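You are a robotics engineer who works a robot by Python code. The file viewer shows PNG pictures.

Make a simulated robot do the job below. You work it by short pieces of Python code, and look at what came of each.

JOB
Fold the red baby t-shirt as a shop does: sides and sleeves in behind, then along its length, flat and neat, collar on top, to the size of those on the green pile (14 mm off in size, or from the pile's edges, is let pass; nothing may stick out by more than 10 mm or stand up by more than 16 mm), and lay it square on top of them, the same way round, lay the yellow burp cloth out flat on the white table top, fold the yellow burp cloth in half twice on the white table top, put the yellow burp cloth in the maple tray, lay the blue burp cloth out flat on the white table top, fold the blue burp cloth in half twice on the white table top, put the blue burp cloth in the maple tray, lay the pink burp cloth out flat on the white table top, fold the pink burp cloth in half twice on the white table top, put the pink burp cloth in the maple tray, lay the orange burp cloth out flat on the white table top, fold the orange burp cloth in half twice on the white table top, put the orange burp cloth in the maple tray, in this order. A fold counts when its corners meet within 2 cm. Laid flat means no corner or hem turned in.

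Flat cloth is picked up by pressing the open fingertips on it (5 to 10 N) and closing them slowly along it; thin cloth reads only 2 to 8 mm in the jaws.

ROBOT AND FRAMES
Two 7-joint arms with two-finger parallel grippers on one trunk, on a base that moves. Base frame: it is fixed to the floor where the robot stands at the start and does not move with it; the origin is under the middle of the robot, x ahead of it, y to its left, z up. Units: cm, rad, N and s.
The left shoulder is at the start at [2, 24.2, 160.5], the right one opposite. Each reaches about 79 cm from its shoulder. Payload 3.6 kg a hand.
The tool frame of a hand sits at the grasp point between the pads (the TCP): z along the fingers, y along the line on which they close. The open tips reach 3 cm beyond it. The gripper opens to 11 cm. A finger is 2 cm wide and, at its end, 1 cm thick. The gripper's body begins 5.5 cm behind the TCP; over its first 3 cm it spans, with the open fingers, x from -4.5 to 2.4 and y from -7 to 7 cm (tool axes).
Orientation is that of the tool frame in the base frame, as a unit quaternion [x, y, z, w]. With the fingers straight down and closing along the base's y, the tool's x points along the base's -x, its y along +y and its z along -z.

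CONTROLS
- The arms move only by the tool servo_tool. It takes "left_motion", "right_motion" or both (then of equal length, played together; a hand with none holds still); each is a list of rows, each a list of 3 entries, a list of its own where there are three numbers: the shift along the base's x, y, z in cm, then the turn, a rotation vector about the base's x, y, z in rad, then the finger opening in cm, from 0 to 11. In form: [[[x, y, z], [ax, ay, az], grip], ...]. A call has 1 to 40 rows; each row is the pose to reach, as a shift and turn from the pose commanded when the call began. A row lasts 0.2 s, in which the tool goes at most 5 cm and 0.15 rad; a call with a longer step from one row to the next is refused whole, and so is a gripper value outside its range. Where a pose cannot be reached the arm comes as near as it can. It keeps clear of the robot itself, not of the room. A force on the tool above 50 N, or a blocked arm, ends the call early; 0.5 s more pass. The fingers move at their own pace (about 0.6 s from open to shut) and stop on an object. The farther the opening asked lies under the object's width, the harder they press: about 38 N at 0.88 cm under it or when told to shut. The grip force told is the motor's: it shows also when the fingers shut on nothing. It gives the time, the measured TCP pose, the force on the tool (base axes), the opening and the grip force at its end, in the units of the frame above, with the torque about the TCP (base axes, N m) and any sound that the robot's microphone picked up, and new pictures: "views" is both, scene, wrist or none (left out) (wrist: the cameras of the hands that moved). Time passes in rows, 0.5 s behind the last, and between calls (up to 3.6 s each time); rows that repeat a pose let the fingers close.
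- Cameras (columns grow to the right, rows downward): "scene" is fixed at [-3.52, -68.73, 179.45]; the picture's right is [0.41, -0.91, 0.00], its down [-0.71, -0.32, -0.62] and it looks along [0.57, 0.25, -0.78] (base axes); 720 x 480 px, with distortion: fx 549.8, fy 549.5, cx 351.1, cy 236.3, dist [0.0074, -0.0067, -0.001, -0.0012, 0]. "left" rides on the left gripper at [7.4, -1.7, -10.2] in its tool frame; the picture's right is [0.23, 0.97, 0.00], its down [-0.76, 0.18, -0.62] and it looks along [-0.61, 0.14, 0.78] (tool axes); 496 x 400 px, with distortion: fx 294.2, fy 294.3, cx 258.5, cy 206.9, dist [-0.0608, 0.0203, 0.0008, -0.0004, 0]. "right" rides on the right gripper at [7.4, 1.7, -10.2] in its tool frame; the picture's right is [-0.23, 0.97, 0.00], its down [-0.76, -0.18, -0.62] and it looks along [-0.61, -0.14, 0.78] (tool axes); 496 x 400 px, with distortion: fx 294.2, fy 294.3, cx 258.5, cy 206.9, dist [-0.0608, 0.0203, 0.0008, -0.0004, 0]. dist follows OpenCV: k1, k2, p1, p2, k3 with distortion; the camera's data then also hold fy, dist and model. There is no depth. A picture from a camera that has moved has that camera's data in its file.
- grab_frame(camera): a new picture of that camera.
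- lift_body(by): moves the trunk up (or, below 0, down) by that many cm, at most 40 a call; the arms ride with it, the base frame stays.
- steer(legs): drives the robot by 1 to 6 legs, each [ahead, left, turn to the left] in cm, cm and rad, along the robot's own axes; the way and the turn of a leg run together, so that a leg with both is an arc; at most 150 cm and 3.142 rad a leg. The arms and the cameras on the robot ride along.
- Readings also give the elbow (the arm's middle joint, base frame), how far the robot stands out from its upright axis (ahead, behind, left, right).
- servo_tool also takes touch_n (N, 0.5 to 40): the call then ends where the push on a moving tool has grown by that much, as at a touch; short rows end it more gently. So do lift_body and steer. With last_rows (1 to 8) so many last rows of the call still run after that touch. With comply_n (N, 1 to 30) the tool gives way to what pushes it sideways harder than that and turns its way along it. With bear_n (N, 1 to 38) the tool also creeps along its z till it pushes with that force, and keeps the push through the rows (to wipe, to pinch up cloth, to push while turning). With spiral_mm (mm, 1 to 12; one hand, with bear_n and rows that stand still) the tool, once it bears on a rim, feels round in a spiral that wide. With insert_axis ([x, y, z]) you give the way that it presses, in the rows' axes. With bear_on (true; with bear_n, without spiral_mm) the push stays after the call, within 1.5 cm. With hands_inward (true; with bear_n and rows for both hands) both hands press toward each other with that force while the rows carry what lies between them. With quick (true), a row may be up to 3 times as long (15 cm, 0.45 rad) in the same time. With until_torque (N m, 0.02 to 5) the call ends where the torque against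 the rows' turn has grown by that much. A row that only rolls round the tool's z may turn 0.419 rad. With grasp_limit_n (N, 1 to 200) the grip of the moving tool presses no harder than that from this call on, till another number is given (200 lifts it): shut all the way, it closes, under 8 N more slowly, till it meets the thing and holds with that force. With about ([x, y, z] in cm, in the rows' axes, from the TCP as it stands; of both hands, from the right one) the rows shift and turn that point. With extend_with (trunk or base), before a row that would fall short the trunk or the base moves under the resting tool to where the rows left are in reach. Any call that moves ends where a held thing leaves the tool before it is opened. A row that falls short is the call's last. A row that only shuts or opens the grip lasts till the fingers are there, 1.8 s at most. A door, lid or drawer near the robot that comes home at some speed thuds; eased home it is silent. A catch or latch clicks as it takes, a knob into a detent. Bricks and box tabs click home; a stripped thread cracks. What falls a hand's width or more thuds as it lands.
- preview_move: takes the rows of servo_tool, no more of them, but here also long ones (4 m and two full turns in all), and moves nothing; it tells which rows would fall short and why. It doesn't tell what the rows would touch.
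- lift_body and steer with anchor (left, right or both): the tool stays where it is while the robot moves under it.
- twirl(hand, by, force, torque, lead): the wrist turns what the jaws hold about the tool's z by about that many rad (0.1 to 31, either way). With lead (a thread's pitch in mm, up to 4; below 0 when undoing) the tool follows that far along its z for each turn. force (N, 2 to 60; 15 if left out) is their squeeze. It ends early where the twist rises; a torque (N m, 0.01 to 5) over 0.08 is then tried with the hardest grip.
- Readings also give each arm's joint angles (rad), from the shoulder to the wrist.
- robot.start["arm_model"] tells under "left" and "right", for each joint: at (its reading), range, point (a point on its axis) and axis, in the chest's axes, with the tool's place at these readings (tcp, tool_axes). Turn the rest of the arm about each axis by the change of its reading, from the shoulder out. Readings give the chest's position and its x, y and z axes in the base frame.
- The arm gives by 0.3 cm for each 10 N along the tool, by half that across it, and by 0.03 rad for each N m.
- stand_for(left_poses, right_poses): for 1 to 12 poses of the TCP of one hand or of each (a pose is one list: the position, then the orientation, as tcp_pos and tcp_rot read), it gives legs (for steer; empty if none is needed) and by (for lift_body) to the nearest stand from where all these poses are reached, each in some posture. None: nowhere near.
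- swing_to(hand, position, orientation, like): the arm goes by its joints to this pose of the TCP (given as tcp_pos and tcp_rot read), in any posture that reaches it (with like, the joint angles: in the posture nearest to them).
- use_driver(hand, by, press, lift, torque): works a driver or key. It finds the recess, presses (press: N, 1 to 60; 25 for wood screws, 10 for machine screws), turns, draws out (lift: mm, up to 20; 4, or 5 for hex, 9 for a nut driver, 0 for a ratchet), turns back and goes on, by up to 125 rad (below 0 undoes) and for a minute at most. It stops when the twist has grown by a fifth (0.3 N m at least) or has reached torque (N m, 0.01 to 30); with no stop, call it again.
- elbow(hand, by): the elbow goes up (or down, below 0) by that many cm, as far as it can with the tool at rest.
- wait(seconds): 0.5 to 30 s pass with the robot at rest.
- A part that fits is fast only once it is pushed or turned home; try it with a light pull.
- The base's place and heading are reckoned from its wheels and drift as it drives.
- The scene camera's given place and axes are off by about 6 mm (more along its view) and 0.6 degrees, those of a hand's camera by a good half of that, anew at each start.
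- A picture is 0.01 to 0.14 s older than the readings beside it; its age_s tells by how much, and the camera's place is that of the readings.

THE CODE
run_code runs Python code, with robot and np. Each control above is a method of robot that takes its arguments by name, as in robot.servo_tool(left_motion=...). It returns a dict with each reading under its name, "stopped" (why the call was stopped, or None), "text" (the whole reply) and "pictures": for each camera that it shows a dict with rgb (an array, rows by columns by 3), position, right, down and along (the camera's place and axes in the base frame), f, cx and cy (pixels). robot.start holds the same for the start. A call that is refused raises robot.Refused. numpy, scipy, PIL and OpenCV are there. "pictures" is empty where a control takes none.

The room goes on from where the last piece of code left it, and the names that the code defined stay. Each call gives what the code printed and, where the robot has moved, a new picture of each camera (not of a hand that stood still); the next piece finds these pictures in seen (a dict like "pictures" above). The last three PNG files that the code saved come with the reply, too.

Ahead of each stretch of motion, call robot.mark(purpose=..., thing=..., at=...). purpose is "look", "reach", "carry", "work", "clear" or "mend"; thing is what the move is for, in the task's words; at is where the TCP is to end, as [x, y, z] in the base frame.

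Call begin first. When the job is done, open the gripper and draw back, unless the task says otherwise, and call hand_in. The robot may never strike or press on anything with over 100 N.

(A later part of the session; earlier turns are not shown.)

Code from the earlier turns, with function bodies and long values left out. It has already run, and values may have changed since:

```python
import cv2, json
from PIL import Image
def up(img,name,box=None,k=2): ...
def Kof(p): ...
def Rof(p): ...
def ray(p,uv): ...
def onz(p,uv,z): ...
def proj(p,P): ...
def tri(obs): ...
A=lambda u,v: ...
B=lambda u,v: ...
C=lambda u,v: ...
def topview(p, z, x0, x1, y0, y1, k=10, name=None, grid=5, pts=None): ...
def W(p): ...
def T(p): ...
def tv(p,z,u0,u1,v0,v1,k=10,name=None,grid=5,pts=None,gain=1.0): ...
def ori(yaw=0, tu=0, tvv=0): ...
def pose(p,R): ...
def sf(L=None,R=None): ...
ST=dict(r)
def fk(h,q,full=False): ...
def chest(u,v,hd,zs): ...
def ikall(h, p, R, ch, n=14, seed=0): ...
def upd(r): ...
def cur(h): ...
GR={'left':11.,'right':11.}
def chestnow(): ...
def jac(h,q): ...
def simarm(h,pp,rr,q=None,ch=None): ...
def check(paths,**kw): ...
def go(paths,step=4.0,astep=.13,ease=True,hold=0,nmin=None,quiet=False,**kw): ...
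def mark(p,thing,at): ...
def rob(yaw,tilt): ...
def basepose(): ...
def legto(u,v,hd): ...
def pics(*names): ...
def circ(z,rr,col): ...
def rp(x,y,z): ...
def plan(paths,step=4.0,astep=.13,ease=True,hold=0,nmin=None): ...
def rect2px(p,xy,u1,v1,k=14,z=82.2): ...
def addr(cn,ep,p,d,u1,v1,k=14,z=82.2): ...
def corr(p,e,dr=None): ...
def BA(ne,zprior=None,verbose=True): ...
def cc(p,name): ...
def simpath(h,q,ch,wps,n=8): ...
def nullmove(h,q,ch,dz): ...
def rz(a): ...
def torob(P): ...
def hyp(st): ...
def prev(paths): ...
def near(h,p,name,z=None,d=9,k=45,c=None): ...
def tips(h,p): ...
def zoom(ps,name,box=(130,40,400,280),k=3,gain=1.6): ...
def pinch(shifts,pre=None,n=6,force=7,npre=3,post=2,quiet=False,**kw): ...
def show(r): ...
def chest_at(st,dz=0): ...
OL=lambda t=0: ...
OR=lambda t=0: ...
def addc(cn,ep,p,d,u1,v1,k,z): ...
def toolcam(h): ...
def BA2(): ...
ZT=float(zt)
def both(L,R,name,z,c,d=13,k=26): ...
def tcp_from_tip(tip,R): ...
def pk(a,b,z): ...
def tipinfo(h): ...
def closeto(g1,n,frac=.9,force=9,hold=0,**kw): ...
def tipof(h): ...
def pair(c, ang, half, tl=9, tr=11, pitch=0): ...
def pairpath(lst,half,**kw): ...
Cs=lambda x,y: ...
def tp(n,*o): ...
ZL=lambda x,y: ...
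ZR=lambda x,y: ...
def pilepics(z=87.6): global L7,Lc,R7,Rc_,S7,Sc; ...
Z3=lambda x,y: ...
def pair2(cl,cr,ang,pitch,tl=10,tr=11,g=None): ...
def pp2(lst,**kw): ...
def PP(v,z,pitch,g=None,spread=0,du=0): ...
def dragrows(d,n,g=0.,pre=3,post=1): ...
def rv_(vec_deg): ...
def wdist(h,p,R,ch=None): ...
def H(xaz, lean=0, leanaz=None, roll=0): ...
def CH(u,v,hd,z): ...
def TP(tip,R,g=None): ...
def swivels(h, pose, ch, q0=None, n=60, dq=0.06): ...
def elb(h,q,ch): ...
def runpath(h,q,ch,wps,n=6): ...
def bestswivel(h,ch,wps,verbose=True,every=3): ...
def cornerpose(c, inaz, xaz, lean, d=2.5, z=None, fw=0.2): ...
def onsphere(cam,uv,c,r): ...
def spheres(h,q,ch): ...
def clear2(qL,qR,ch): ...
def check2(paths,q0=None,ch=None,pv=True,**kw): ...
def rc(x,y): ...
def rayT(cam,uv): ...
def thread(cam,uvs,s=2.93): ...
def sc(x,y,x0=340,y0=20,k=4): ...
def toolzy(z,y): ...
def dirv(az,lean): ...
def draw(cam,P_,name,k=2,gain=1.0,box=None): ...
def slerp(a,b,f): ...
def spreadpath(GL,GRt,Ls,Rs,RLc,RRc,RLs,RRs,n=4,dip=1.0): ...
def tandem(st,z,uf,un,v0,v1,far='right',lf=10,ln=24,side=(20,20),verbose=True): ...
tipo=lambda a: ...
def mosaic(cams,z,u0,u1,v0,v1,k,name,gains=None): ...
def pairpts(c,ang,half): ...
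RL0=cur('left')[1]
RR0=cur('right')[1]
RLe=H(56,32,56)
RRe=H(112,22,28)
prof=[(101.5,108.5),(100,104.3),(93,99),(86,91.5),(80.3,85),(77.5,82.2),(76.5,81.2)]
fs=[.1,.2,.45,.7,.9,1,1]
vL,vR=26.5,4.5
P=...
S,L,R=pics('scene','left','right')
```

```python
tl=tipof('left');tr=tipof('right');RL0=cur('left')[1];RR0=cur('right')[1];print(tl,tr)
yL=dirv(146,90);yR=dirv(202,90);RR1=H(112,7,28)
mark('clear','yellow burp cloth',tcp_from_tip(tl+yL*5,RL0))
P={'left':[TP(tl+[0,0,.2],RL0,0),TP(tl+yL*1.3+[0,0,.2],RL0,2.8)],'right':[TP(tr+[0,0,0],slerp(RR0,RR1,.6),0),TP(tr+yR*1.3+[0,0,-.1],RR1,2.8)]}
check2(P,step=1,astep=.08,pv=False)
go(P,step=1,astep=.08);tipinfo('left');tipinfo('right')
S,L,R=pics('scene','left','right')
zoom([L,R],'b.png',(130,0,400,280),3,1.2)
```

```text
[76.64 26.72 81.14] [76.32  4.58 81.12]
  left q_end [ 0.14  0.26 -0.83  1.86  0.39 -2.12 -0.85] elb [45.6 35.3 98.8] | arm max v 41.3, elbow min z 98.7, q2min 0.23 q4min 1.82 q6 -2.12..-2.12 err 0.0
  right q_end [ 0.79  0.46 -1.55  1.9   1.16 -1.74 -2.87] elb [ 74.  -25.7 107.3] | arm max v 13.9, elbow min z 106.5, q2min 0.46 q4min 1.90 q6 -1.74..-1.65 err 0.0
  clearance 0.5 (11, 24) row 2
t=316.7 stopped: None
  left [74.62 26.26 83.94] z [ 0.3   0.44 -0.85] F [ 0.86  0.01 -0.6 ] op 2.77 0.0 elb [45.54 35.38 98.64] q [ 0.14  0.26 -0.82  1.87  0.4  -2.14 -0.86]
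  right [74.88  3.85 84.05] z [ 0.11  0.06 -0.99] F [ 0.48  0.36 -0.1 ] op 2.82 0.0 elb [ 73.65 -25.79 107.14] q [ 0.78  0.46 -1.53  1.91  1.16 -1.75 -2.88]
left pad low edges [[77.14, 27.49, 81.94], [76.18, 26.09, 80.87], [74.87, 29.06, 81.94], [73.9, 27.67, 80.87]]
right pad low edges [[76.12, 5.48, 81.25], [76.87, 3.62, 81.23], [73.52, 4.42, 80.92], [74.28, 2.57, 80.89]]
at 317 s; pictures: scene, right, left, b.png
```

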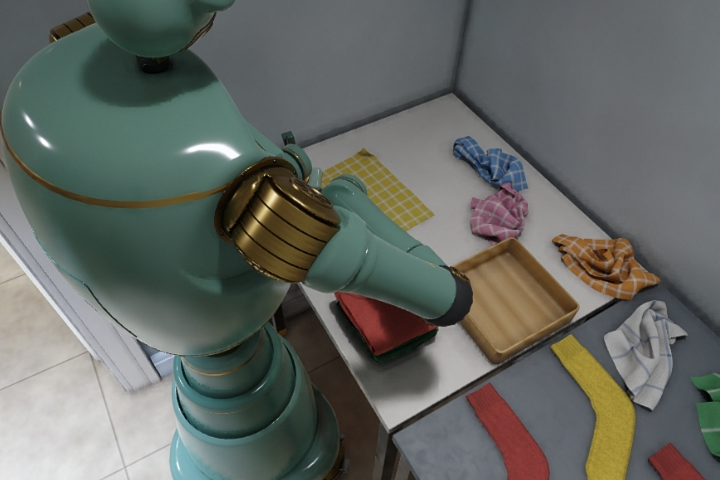

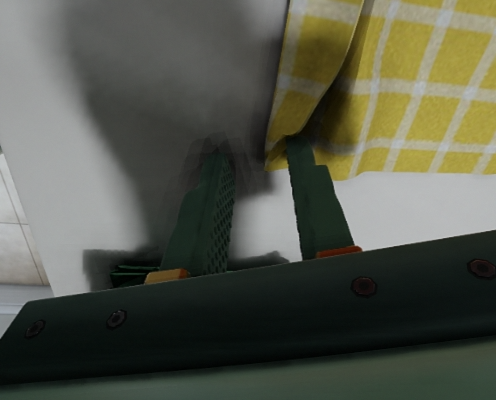

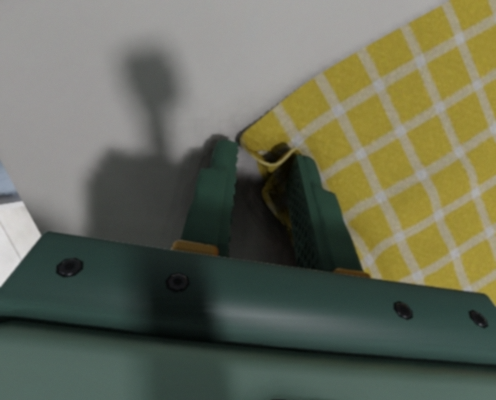

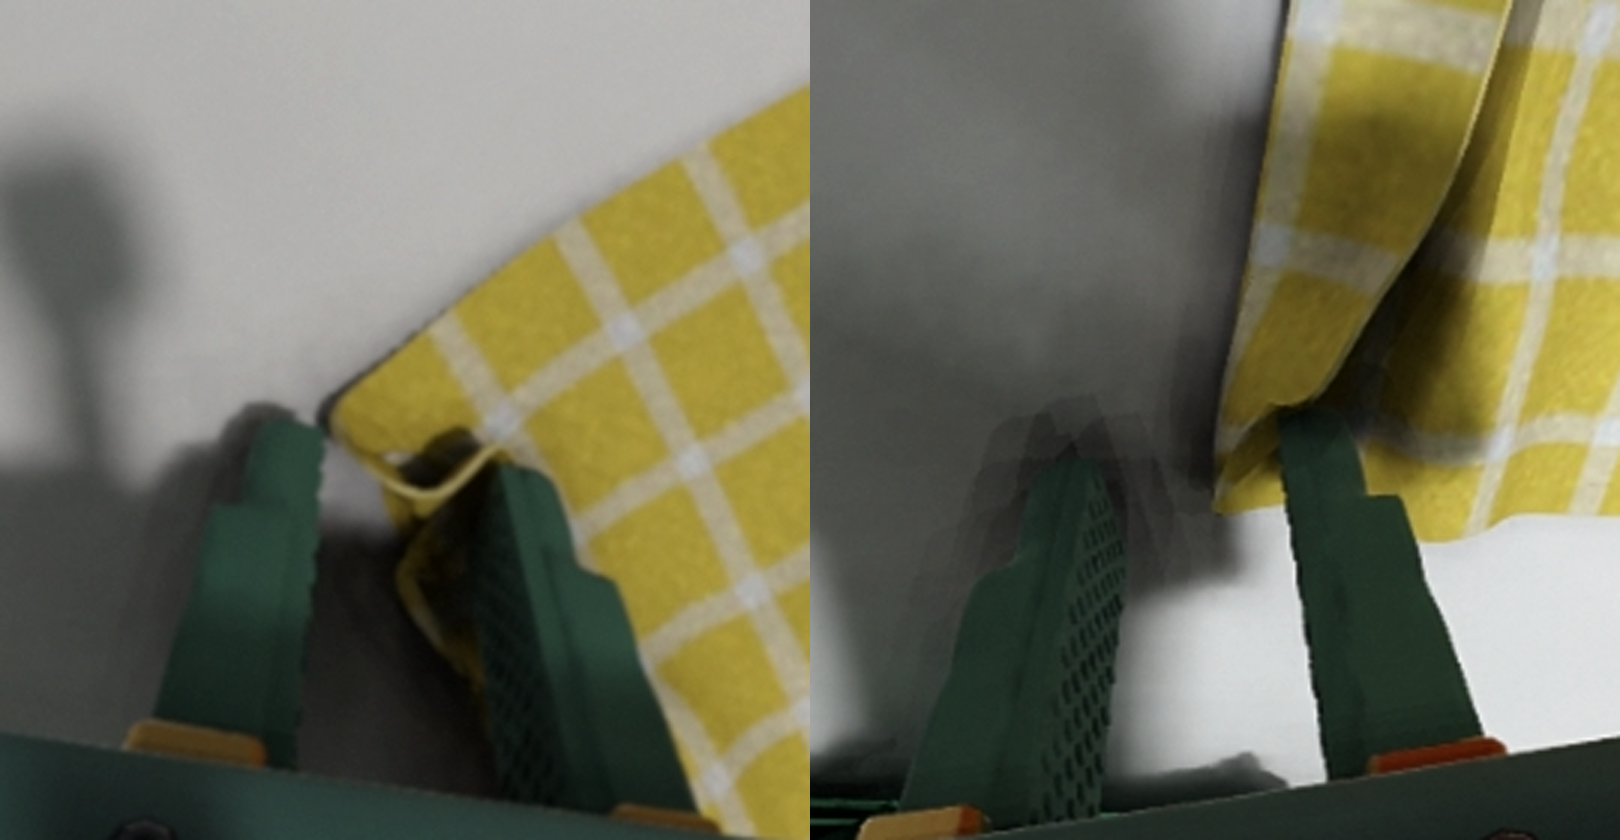

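```python
r=upd(robot.elbow(hand='left',by=-.8));print(T(r['left_elbow']),r['stopped'])
tl=tipof('left');tr=tipof('right');RL0=cur('left')[1];RR0=cur('right')[1]
P={'left':[TP(tl+[-2,.5,-.15],RL0,2.8),TP(tl+[-6.5,1.5,-.25],RL0,2.8)],'right':[TP(tr+[-2,-.3,-.3],RR0,2.8),TP(tr+[-6.5,-.8,-.45],RR0,2.8)]}
check2(P,step=1.2)
mark('work','yellow burp cloth',P['left'][-1][0])
go(P,step=1.2);tipinfo('left');tipinfo('right')
S,L,R=pics('scene','left','right')
zoom([L,R],'b.png',(130,0,496,280),2,1.2)
```

```text
[44.93 33.62 98.08] None
8 rows: every row is in reach
  left q_end [-0.07  0.34 -0.78  2.04  0.29 -2.1  -0.89] elb [39.1 36.4 99. ] | arm max v 42.4, elbow min z 98.3, q2min 0.22 q4min 1.87 q6 -2.11..-2.10 err 0.0
  right q_end [ 0.69  0.46 -1.61  2.04  1.07 -1.85 -2.7 ] elb [ 71.6 -26.4 105.3] | arm max v 13.8, elbow min z 105.3, q2min 0.46 q4min 1.92 q6 -1.85..-1.76 err 0.0
  clearance 1.6 (11, 24) row 0
t=319.9 stopped: None
  left [68.08 27.87 83.6 ] z [ 0.3   0.44 -0.85] F [-0.26  0.18  0.3 ] op 2.77 0.1 elb [39.05 36.3  99.07] q [-0.08  0.34 -0.78  2.05  0.28 -2.09 -0.9 ]
  right [68.51  3.1  83.57] z [ 0.11  0.06 -0.99] F [ 0.16 -0.38  0.5 ] op 2.82 0.0 elb [ 71.85 -26.3  105.13] q [ 0.7   0.46 -1.62  2.04  1.07 -1.85 -2.69]
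left pad low edges [[70.61, 29.1, 81.6], [69.65, 27.7, 80.53], [68.33, 30.67, 81.59], [67.37, 29.27, 80.53]]
right pad low edges [[69.75, 4.72, 80.77], [70.5, 2.87, 80.75], [67.15, 3.67, 80.44], [67.91, 1.82, 80.41]]
at 320 s; pictures: scene, right, left, b.png
```

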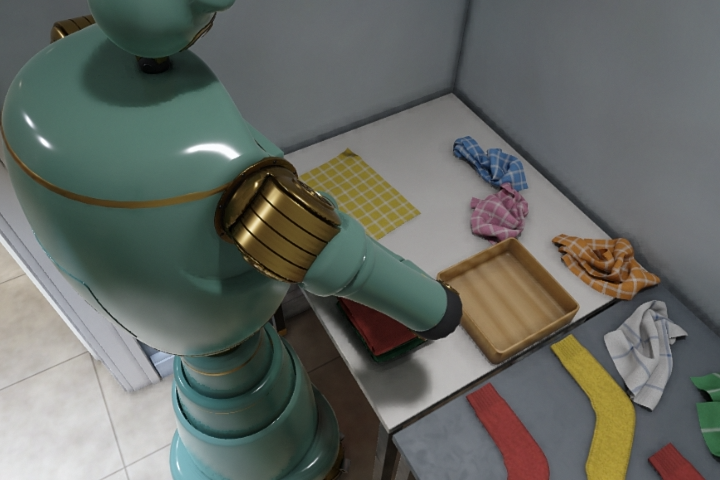

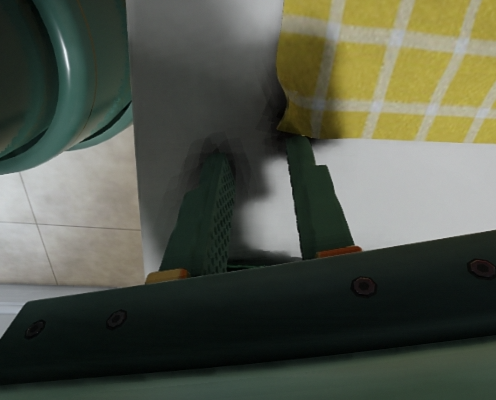

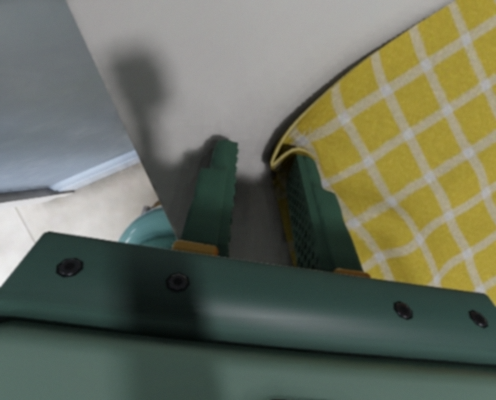

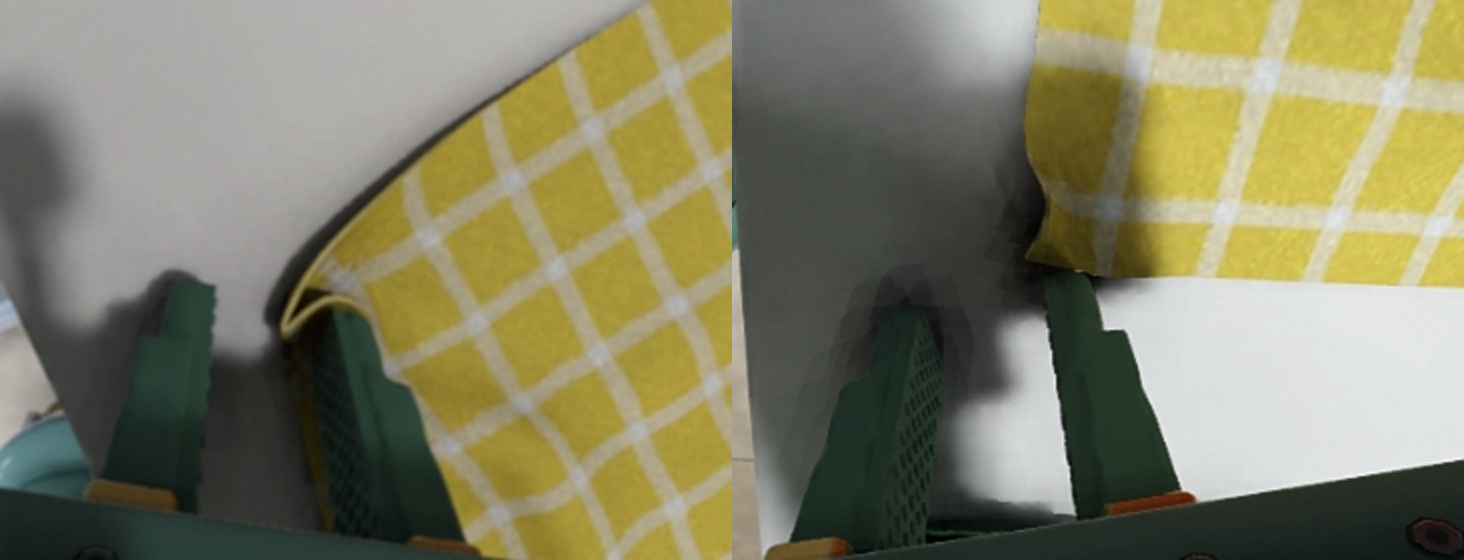

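```python
tl=tipof('left');tr=tipof('right')
RL1=H(40,35,35);RR1=H(80,20,10)
P={'left':[TP(tl+[0,-.3,2.5],RL0,2.8),TP(tl+[1,-2,7],slerp(RL0,RL1,.4),5),TP([72,24,92],RL1,7)],'right':[TP(tr+[0,0,2.5],RR0,2.8),TP(tr+[.5,0,7],slerp(RR0,RR1,.4),5),TP([73,2,93],RR1,7)]}
check2(P,step=2.5)
```

```text
8 rows: right hand would fall short: row 5, 6, 7, 8 (row 5: the arm would meet the robot's body; short by 2.0 cm and 0.122 rad; the last pose is in reach with the trunk moved by 5.0 cm; with extend_with the robot looks for a place from which the rows are in reach)
  left q_end [-0.01  0.24 -0.83  2.33  0.38 -2.36 -1.11] elb [41.3 33.6 98.2] | arm max v 42.2, elbow min z 98.2, q2min 0.24 q4min 2.07 q6 -2.36..-2.12 err 0.0
  right q_end [ 0.79  0.48 -1.49  2.38  1.39 -2.46 -1.74] elb [ 74.2 -26.2 107.5] | arm max v 13.1, elbow min z 105.6, q2min 0.46 q4min 2.06 q6 -2.46..-1.87 err 0.0
  clearance 3.1 (11, 24) row 3
at 320 s; pictures: scene
```

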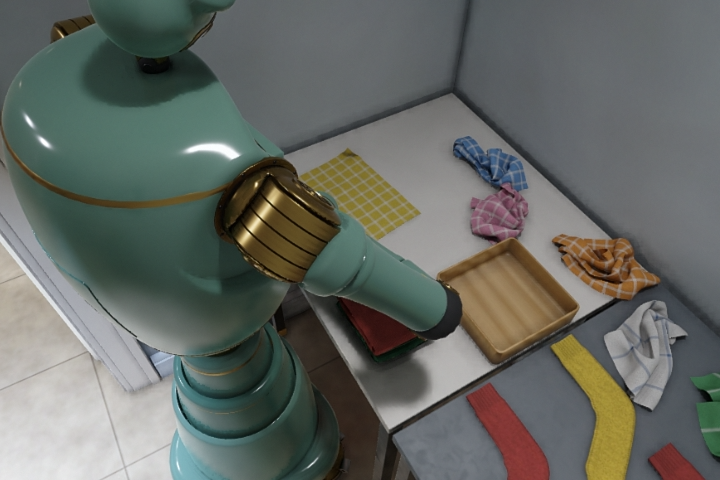

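```python
RR1=H(75,18,10)
P={'left':[TP(tl+[0,-.4,2.5],RL0,2.8),TP(tl+[-.3,-1.5,5],RL0,4),TP(tl+[-.5,-3,7.5],RL0,7)],'right':[TP(tr+[.3,0,2.5],RR0,2.8),TP(tr+[3,0,5.5],slerp(RR0,RR1,.4),5),TP([78,3,88.5],RR1,7)]}
check2(P,step=2.5)
```

```text
9 rows: every row is in reach
  left q_end [-0.14  0.15 -0.74  2.24  0.3  -2.41 -0.94] elb [38.2 30.5 98.2] | arm max v 42.1, elbow min z 98.2, q2min 0.15 q4min 2.07 q6 -2.41..-2.12 err 0.0
  right q_end [ 0.76  0.5  -1.41  2.14  1.18 -2.11 -2.05] elb [ 73.7 -26.9 107.3] | arm max v 13.1, elbow min z 105.6, q2min 0.47 q4min 2.06 q6 -2.11..-1.87 err 0.0
  clearance 3.3 (11, 24) row 1
at 320 s; pictures: scene
```

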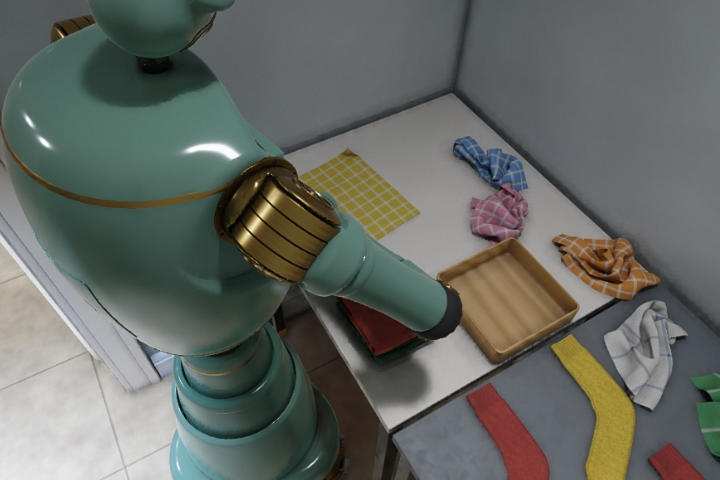

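```python
mark('clear','yellow burp cloth',P['left'][-1][0])
go(P,step=2.5)
S,L,R=pics('scene','left','right')
mosaic([cc(L,'left'),cc(R,'right')],ZT+.15,62,100,-4,38,20,'a.png',gains=[1.1,1.0])
```

```text
t=322.3 stopped: None
  left [67.48 24.62 91.21] z [ 0.3   0.44 -0.85] F [-0.42  0.06  0.3 ] op 7.24 0.0 elb [38.2  30.09 97.89] q [-0.14  0.14 -0.73  2.24  0.29 -2.41 -0.95]
  right [76.78  2.95 91.39] z [ 0.3   0.05 -0.95] F [ 0.92  0.43 -0.5 ] op 7.01 0.1 elb [ 73.72 -26.77 107.25] q [ 0.77  0.49 -1.41  2.14  1.19 -2.12 -2.03]
at 322 s; pictures: scene, right, left, a.png
```

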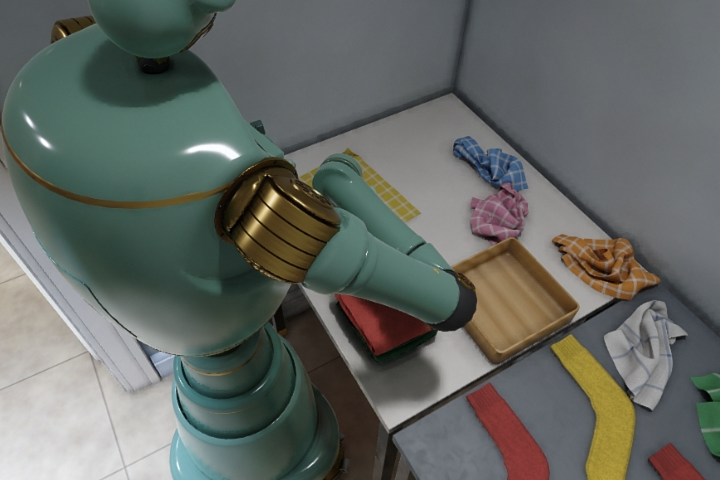

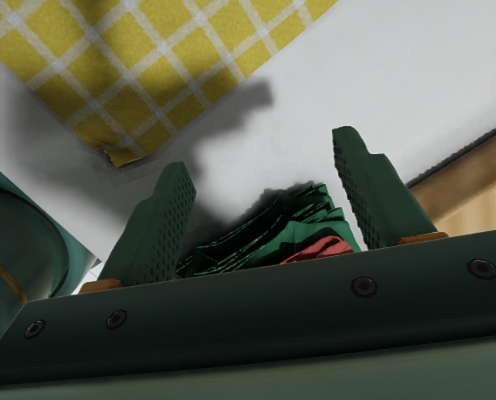

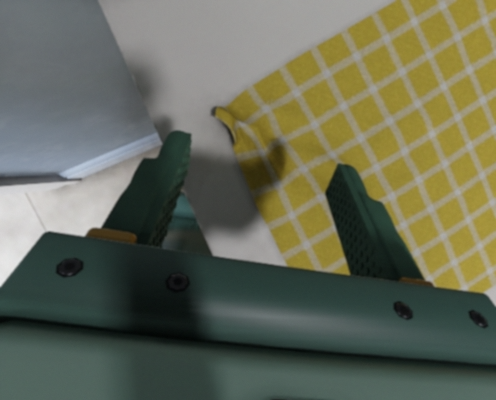

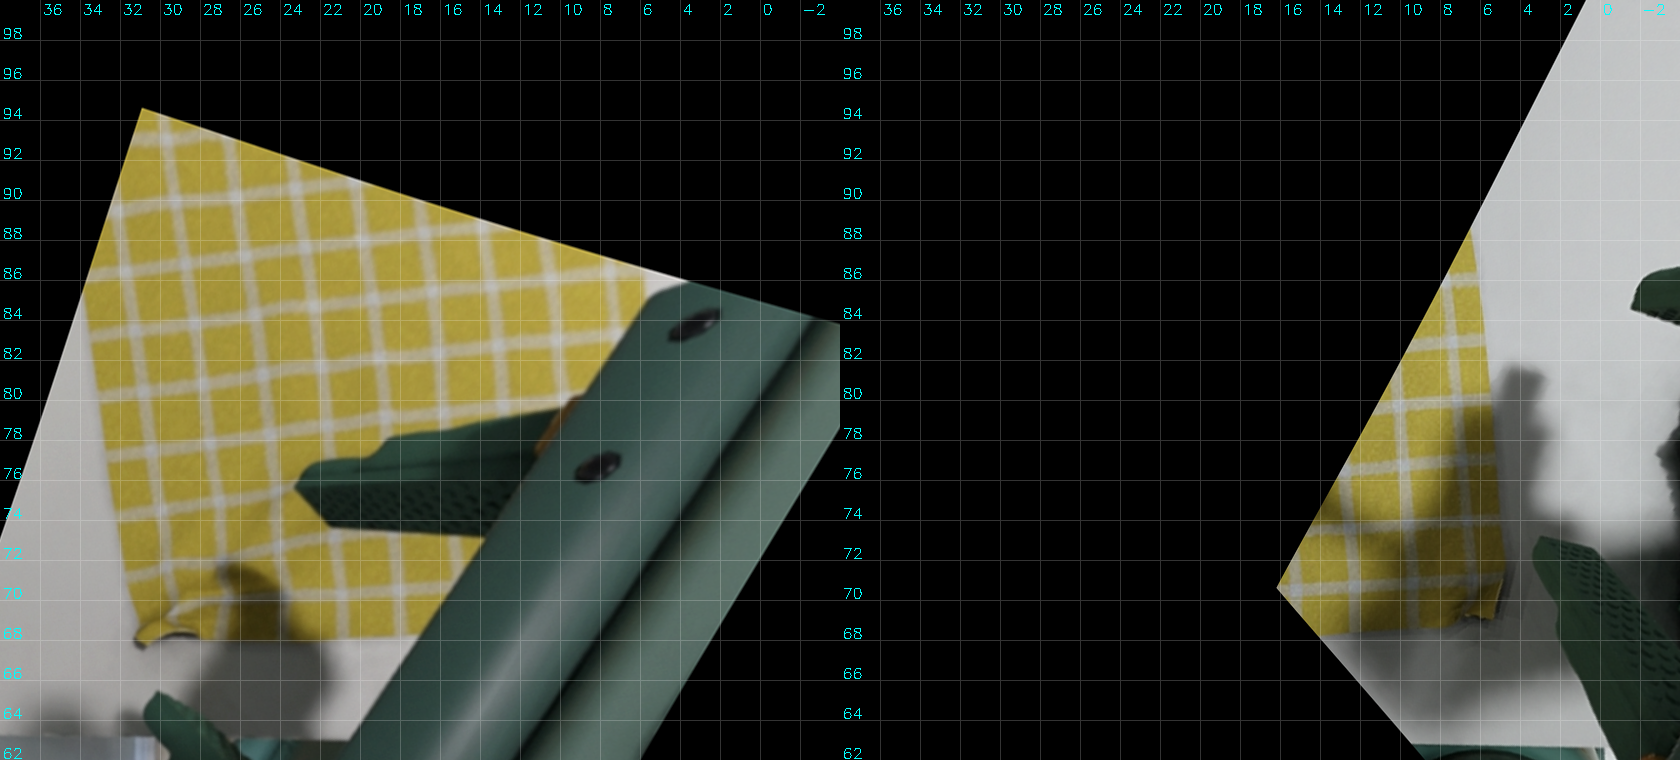

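```python
a=cv2.resize(L['rgb'][80:180,190:310],None,fx=7,fy=7,interpolation=cv2.INTER_CUBIC)
b=cv2.resize(np.clip(R['rgb'][90:190,60:180]*1.5,0,255).astype(np.uint8),None,fx=7,fy=7,interpolation=cv2.INTER_CUBIC)
Image.fromarray(np.hstack([a,b])).save('b.png')
print(T(cc(L,'left')['position']),T(cc(R,'right')['position']))
```

```text
[ 66.19  26.53 103.76] [ 77.17   8.81 102.06]
at 322 s; pictures: b.png
```

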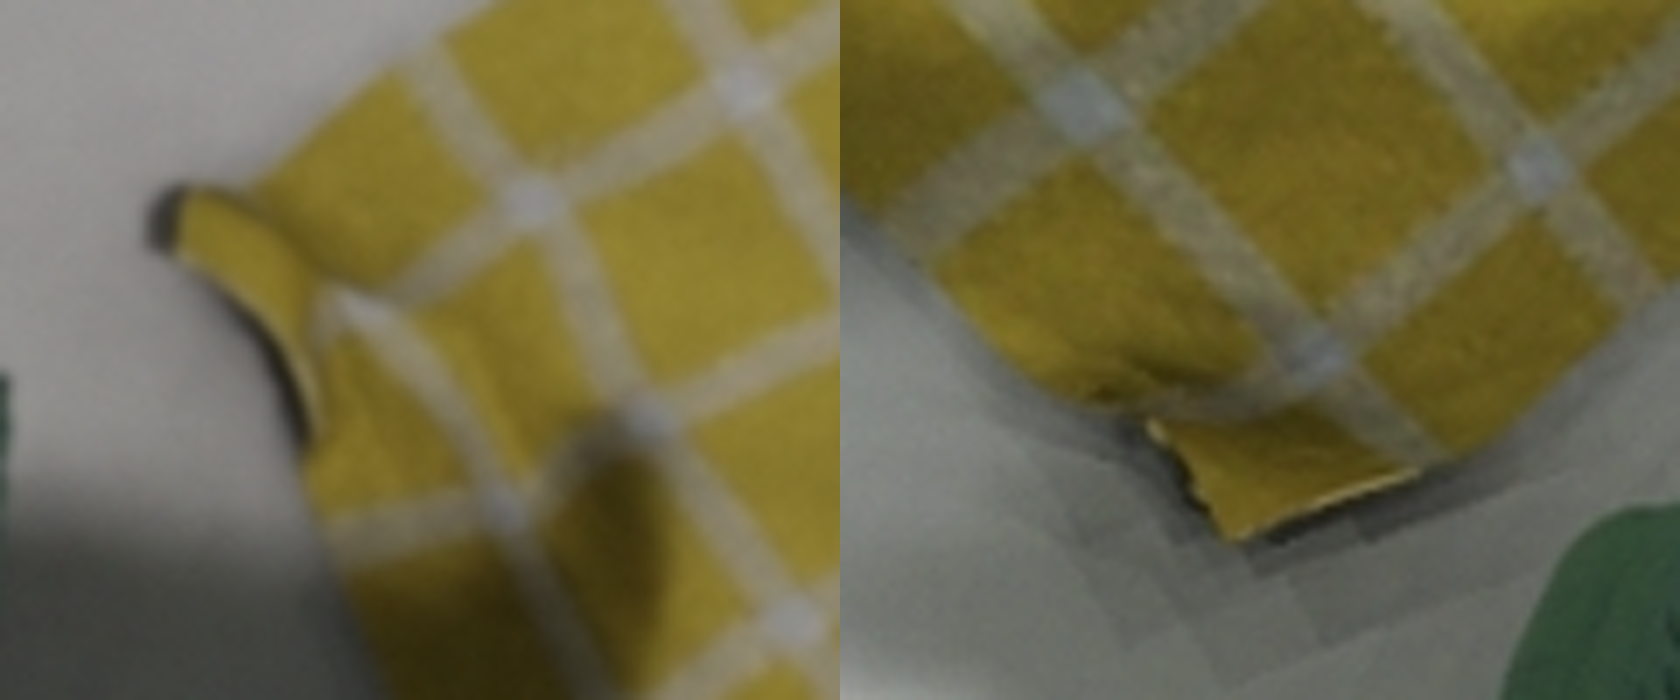

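```python
def iron(hs,g1=5.,n=6,force=3,npre=3,extra=0.):
    # hs: {hand: outward azimuth}; the inner finger stays, the outer one strokes outward
    rows={}
    for h,az in hs.items():
        g0=max(ST[h+'_opening'],0) if GR[h]==0 else GR[h];d=dirv(az,90)
        rw=[[[0,0,0],[0,0,0],float(GR[h])]]*npre
        for i in range(1,n+1):
            g=g0+(g1-g0)*i/n;rw.append([list(map(float,W(d*((g-g0)/2+extra*i/n)))),[0,0,0],float(g)])
        rows[h+'_motion']=rw;GR[h]=g1
    r=upd(robot.servo_tool(**rows,bear_n=force,views='none'));show(r);return r
tI,RI=cornerpose([67.4,31.3],-40,50,27,d=4.6,fw=.4)
P={'left':[TP(tI+[0,-.3,2.5],RI,0),TP(tI+[0,0,.2],RI,0)]}
check2({'left':P['left']+[TP(tI+dirv(140,90)*2.5,RI,5)]},step=2)
```

```text
8 rows: every row is in reach
  left q_end [-0.07  0.42 -0.73  2.07  0.41 -2.   -1.03] elb [38.9 38.9 99.7] | arm max v 44.9, elbow min z 98.1, q2min 0.15 q4min 2.02 q6 -2.39..-2.00 err 0.0
  clearance 7.9 (11, 11) row 0
at 322 s; pictures: scene
```

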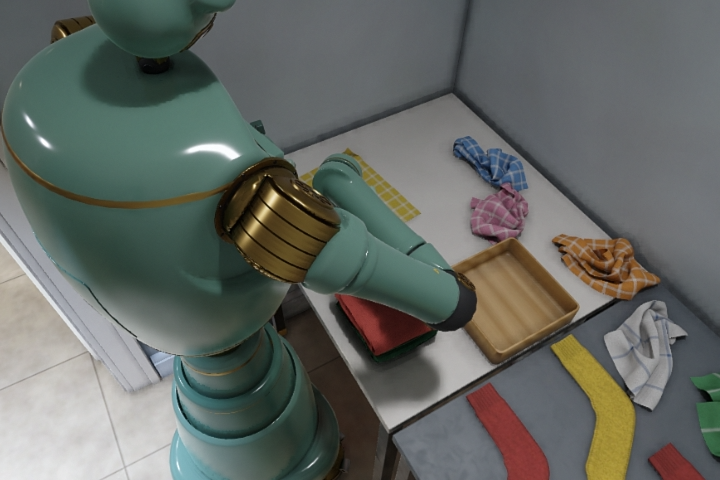

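```python
q1=nullmove('left',ST['left_joint angles'],chestnow(),-2)
check2({'left':P['left']+[TP(tI+dirv(140,90)*2.5,RI,5)]},q0={'left':q1},pv=False,step=2)
qh=runpath('left',np.array(ST['left_joint angles']),chestnow(),P['left'][:1])[-1];print(qh[1])
q2=nullmove('left',qh[0],chestnow(),-3)
print(runpath('left',q2,chestnow(),[P['left'][1],TP(tI+dirv(140,90)*2.5,RI,5)]))
```

```text
null left [-0.14  0.14 -0.73  2.24  0.29 -2.41 -0.95] [38.13 30.26 98.14]
  left q_end [-0.07  0.42 -0.73  2.07  0.41 -2.   -1.03] elb [38.9 38.9 99.7] | arm max v 44.9, elbow min z 98.1, q2min 0.15 q4min 2.02 q6 -2.39..-2.00 err 0.0
  clearance 7.9 (11, 11) row 0
[40.51 35.99 98.7 ]
   null left [-0.16  0.13 -0.53  2.09  0.22 -2.01 -1.34] [37.82 30.21 98.19]
[(array([-0.15,  0.17, -0.55,  2.02,  0.2 , -1.92, -1.32]), array([37.85, 31.39, 98.26]), np.float64(31.385185318036484), np.float64(9.670953878651431e-14), np.float64(2.0210329993761245)), (array([-0.21,  0.23, -0.53,  2.07,  0.21, -1.89, -1.32]), array([35.9 , 33.03, 98.84]), np.float64(33.03282572116941), np.float64(1.1127425923522925e-13), np.float64(2.030123395042794))]
at 322 s; pictures: none, as the robot has not moved
```

```python
mark('work','yellow burp cloth',tcp_from_tip(tI,RI))
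go({'left':[TP(tI+[0,-1.5,2.5],RI,0)]},step=2,quiet=True);print(T(ST['left_elbow']))
r=upd(robot.elbow(hand='left',by=-1.5));print(T(r['left_elbow']),r['stopped'])
P={'left':[TP(tI+[0,-.3,1.2],RI,0),TP(tI+[0,0,.2],RI,0)]}
qe=check2({'left':P['left']+[TP(tI+dirv(140,90)*2.5,RI,5)]},step=2)
```

```text
[40.74 34.95 98.42]
[40.35 33.42 98.34] None
5 rows: every row is in reach
  left q_end [-0.09  0.39 -0.69  2.07  0.38 -1.98 -1.08] elb [38.3 37.9 99.6] | arm max v 43.9, elbow min z 98.5, q2min 0.26 q4min 2.02 q6 -2.12..-1.98 err 0.0
  clearance 8.6 (11, 24) row 0
at 324 s; pictures: scene, left
```

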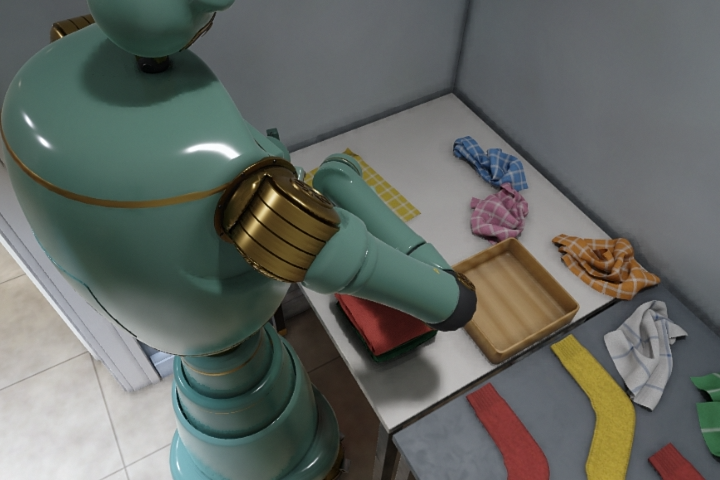

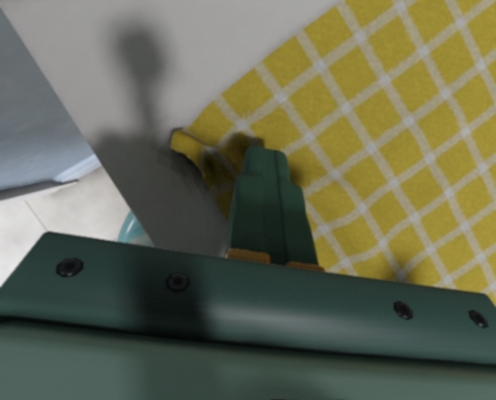

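```python
for xa,ln in [(60,34),(65,36),(70,36)]:
    tI,RI=cornerpose([67.4,31.3],xa-90,xa,ln,d=4.3,fw=.3);tI=tI+[0,-.6,0]*np.array(1.0)*(xa-50)/15
    P={'left':[TP(tI+[0,-.3,1.2],RI,0),TP(tI+[0,0,.2],RI,0)]}
    print(xa,ln,tI);qe=check2({'left':P['left']+[TP(tI+dirv(xa+90,90)*2.3,RI,4.6)]},step=2,pv=False)
```

```text
60 34 [71.39 29.21 80.64]
  left q_end [-0.1   0.29 -0.71  1.99  0.2  -2.06 -0.91] elb [38.5 34.7 98.7] | arm max v 40.7, elbow min z 98.2, q2min 0.21 q4min 1.94 q6 -2.14..-2.06 err 0.0
  clearance 7.6 (11, 24) row 2
65 36 [71.51 29.34 80.67]
  left q_end [-0.1   0.22 -0.7   1.95  0.15 -2.11 -0.84] elb [38.8 32.9 98.4] | arm max v 39.5, elbow min z 98.0, q2min 0.16 q4min 1.90 q6 -2.16..-2.11 err 0.0
  clearance 6.6 (11, 24) row 3
70 36 [71.61 29.51 80.67]
  left q_end [-0.1   0.16 -0.66  1.92  0.14 -2.15 -0.79] elb [39.2 31.2 98.1] | arm max v 39.3, elbow min z 97.9, q2min 0.11 q4min 1.86 q6 -2.20..-2.15 err 0.0
  clearance 5.6 (11, 24) row 3
at 324 s; pictures: none, as the robot has not moved
```

```python
xa,ln=60,34
tI,RI=cornerpose([67.4,31.3],xa-90,xa,ln,d=4.3,fw=.3);tI=tI+[0,-.5,0]
go({'left':[TP(tI+[0,-.3,1.2],RI,0),TP(tI+[0,0,.2],RI,0)]},step=1.5,quiet=True)
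r=iron({'left':xa+90},g1=4.8,n=6,force=4);tipinfo('left')
t=tipof('left')
go({'left':[TP(t+[0,0,2],RI,4.8),TP(t+[2,-3,6],RI,6)]},step=2.5,quiet=True)
S,L=pics('scene','left')
up(np.clip(L['rgb']*1.3,0,255).astype(np.uint8),'b.png',(100,20,340,220),4);near('left',L,'a.png',z=ZT+.15,c=[70,29],d=7,k=50);
```

```text
t=328.1 stopped: None
  left [68.55 29.15 83.26] z [ 0.29  0.49 -0.82] F [ 0.94 -0.43  3.7 ] op 4.76 0.0 elb [38.03 34.71 98.88] q [-0.1   0.29 -0.71  2.    0.19 -2.05 -0.91]
  right [76.76  2.94 91.39] z [ 0.3   0.05 -0.95] F [-0.78  0.05  1.1 ] op 7.01 0.0 elb [ 73.49 -27.1  107.31] q [ 0.76  0.49 -1.41  2.14  1.18 -2.12 -2.04]
left pad low edges [[71.89, 30.13, 81.36], [71.06, 28.7, 80.23], [67.78, 32.53, 81.35], [66.95, 31.1, 80.21]]
at 330 s; pictures: scene, left, b.png, a.png
```

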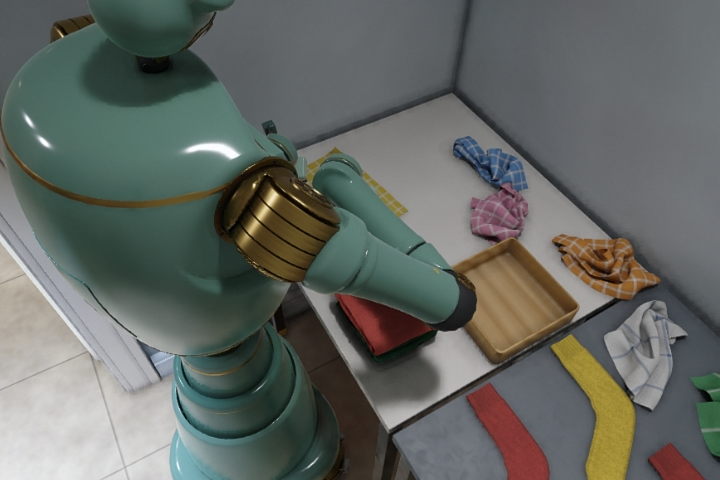

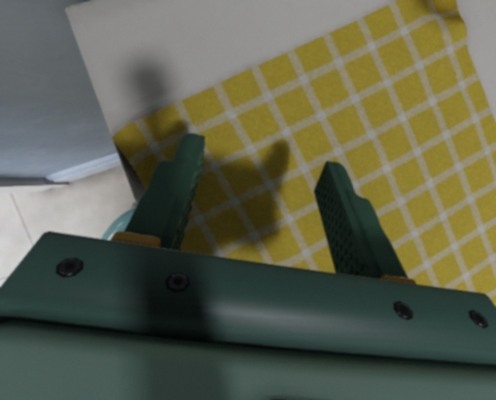

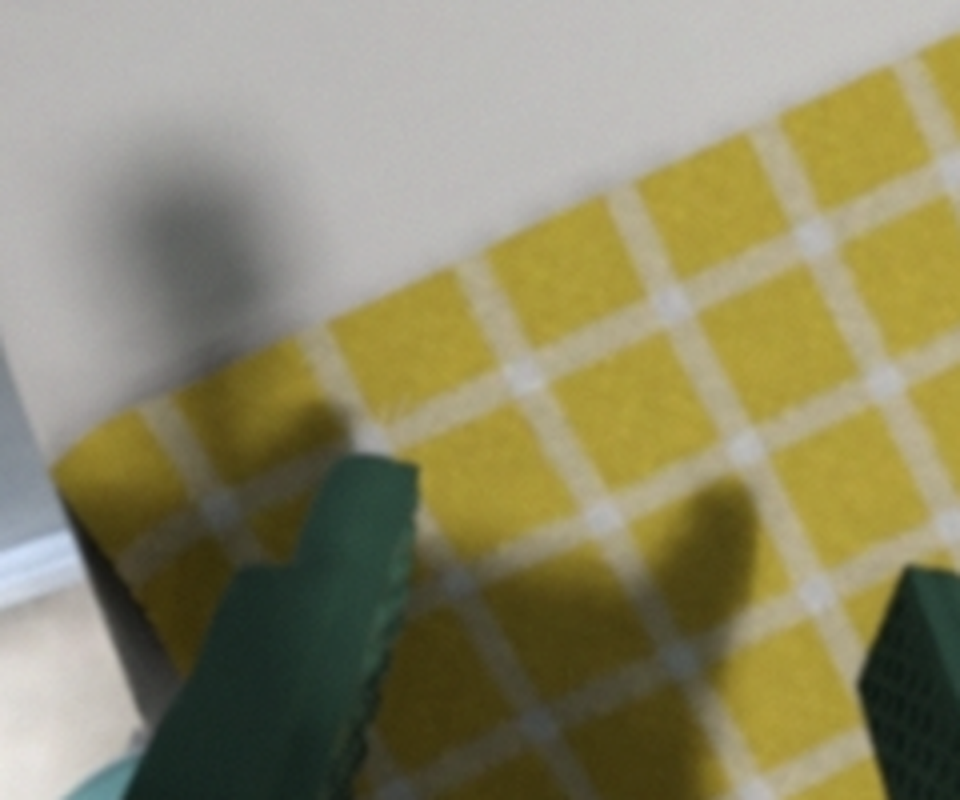

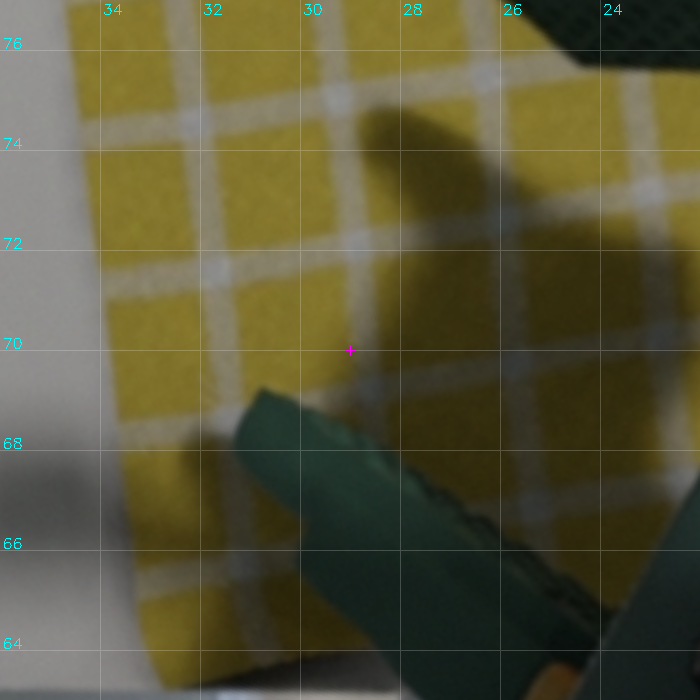

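```python
SS=[robot.grab_frame(camera='scene')['pictures']['scene'] for i in range(4)]
Sm=dict(SS[0]);Sm['rgb']=np.mean([s['rgb'] for s in SS],0).astype(np.uint8)
up(np.clip(Sm['rgb']*1.4,0,255).astype(np.uint8),'c.png',(300,135,420,225),8)
up(np.clip(L['rgb']*1.3,0,255).astype(np.uint8),'b.png',(376,0,496,90),8)
mosaic([cc(L,'left'),cc(Sm,'scene')],ZT+.15,60,100,0,42,20,'a.png')
```

```text
at 330 s; pictures: c.png, b.png, a.png
```

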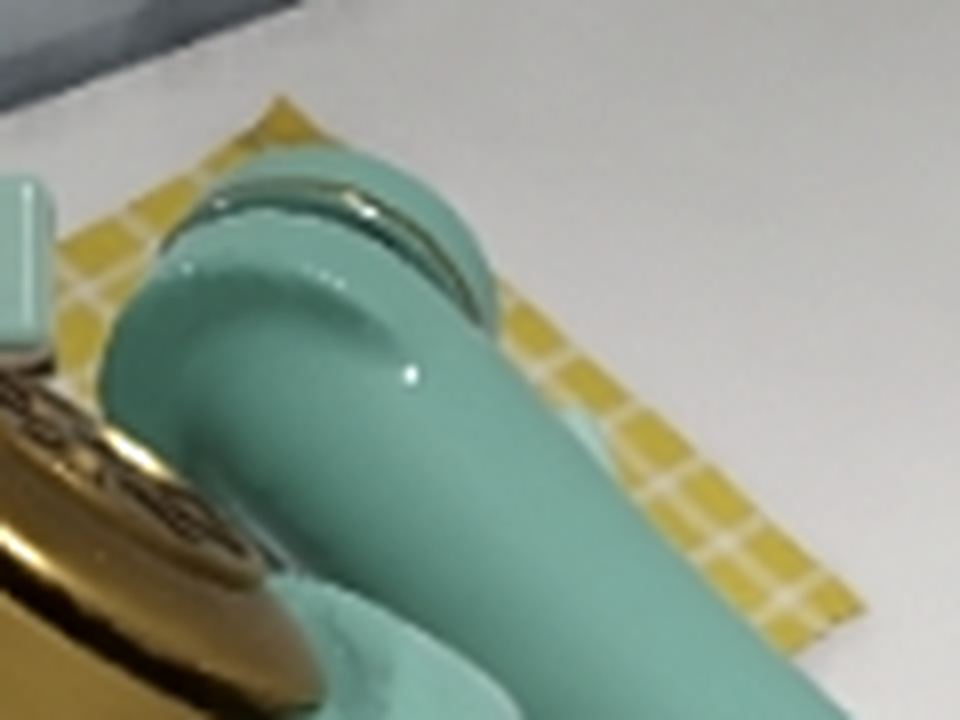

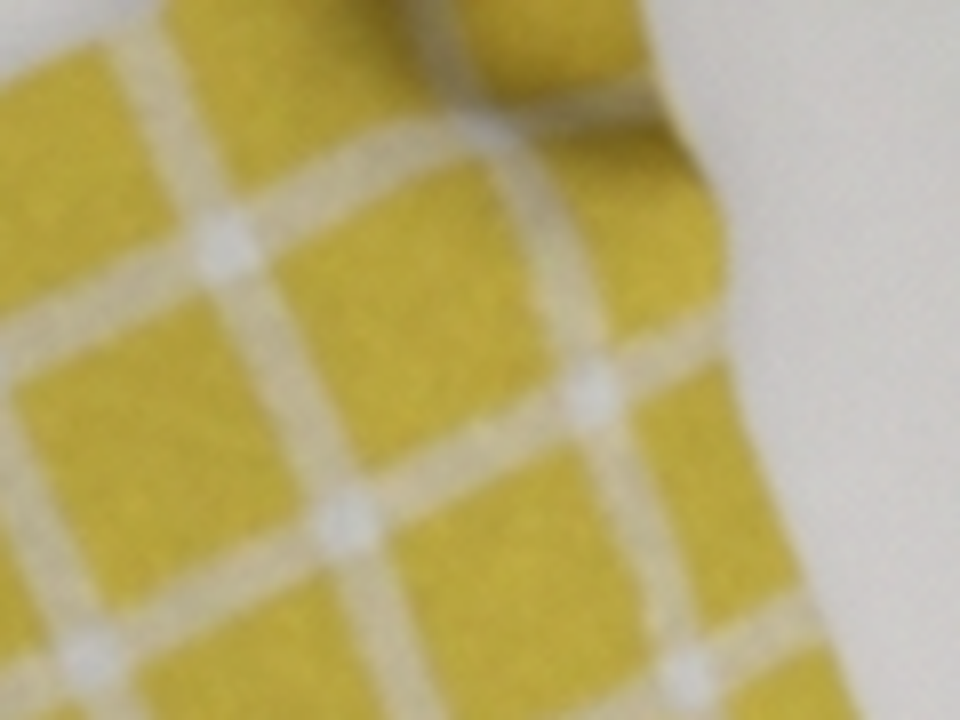

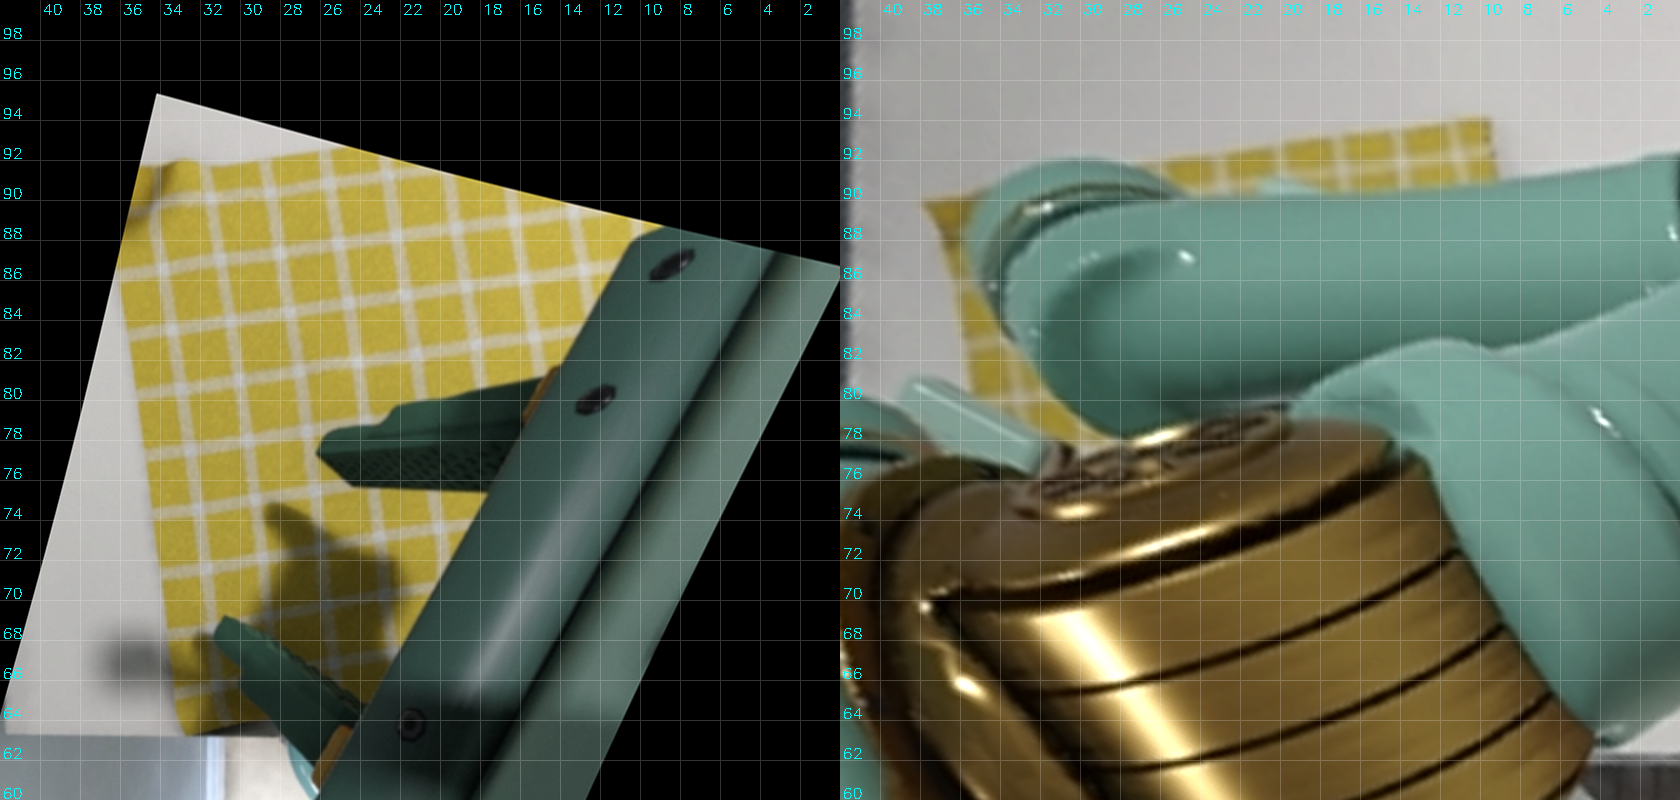

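```python
RI=H(50,24);tI=np.array([90.0,35.7,ZT+.15+.41])
P={'left':[TP([82,32,86.5],slerp(cur('left')[1],RI,.6),2),TP(tI+[-.3,-.3,3],RI,0)]}
check2({'left':P['left']+[TP(tI,RI,0),TP(tI+[4,-1,0],RI,0)]},step=3)
mark('work','yellow burp cloth',tcp_from_tip(tI+[4,-1,0],RI))
go(P,step=3.5,quiet=True)
S,L=pics('scene','left')
near('left',L,'a.png',z=ZT+.6,c=[90,35],d=7,k=50);
```

```text
12 rows: every row is in reach
  left q_end [ 0.62  0.13 -0.61  1.14  0.51 -1.66 -1.45] elb [ 60.3  34.6 103.8] | arm max v 42.1, elbow min z 97.8, q2min 0.10 q4min 1.14 q6 -2.29..-1.66 err 0.0
  clearance 5.2 (11, 24) row 2
at 332 s; pictures: scene, left, a.png
```

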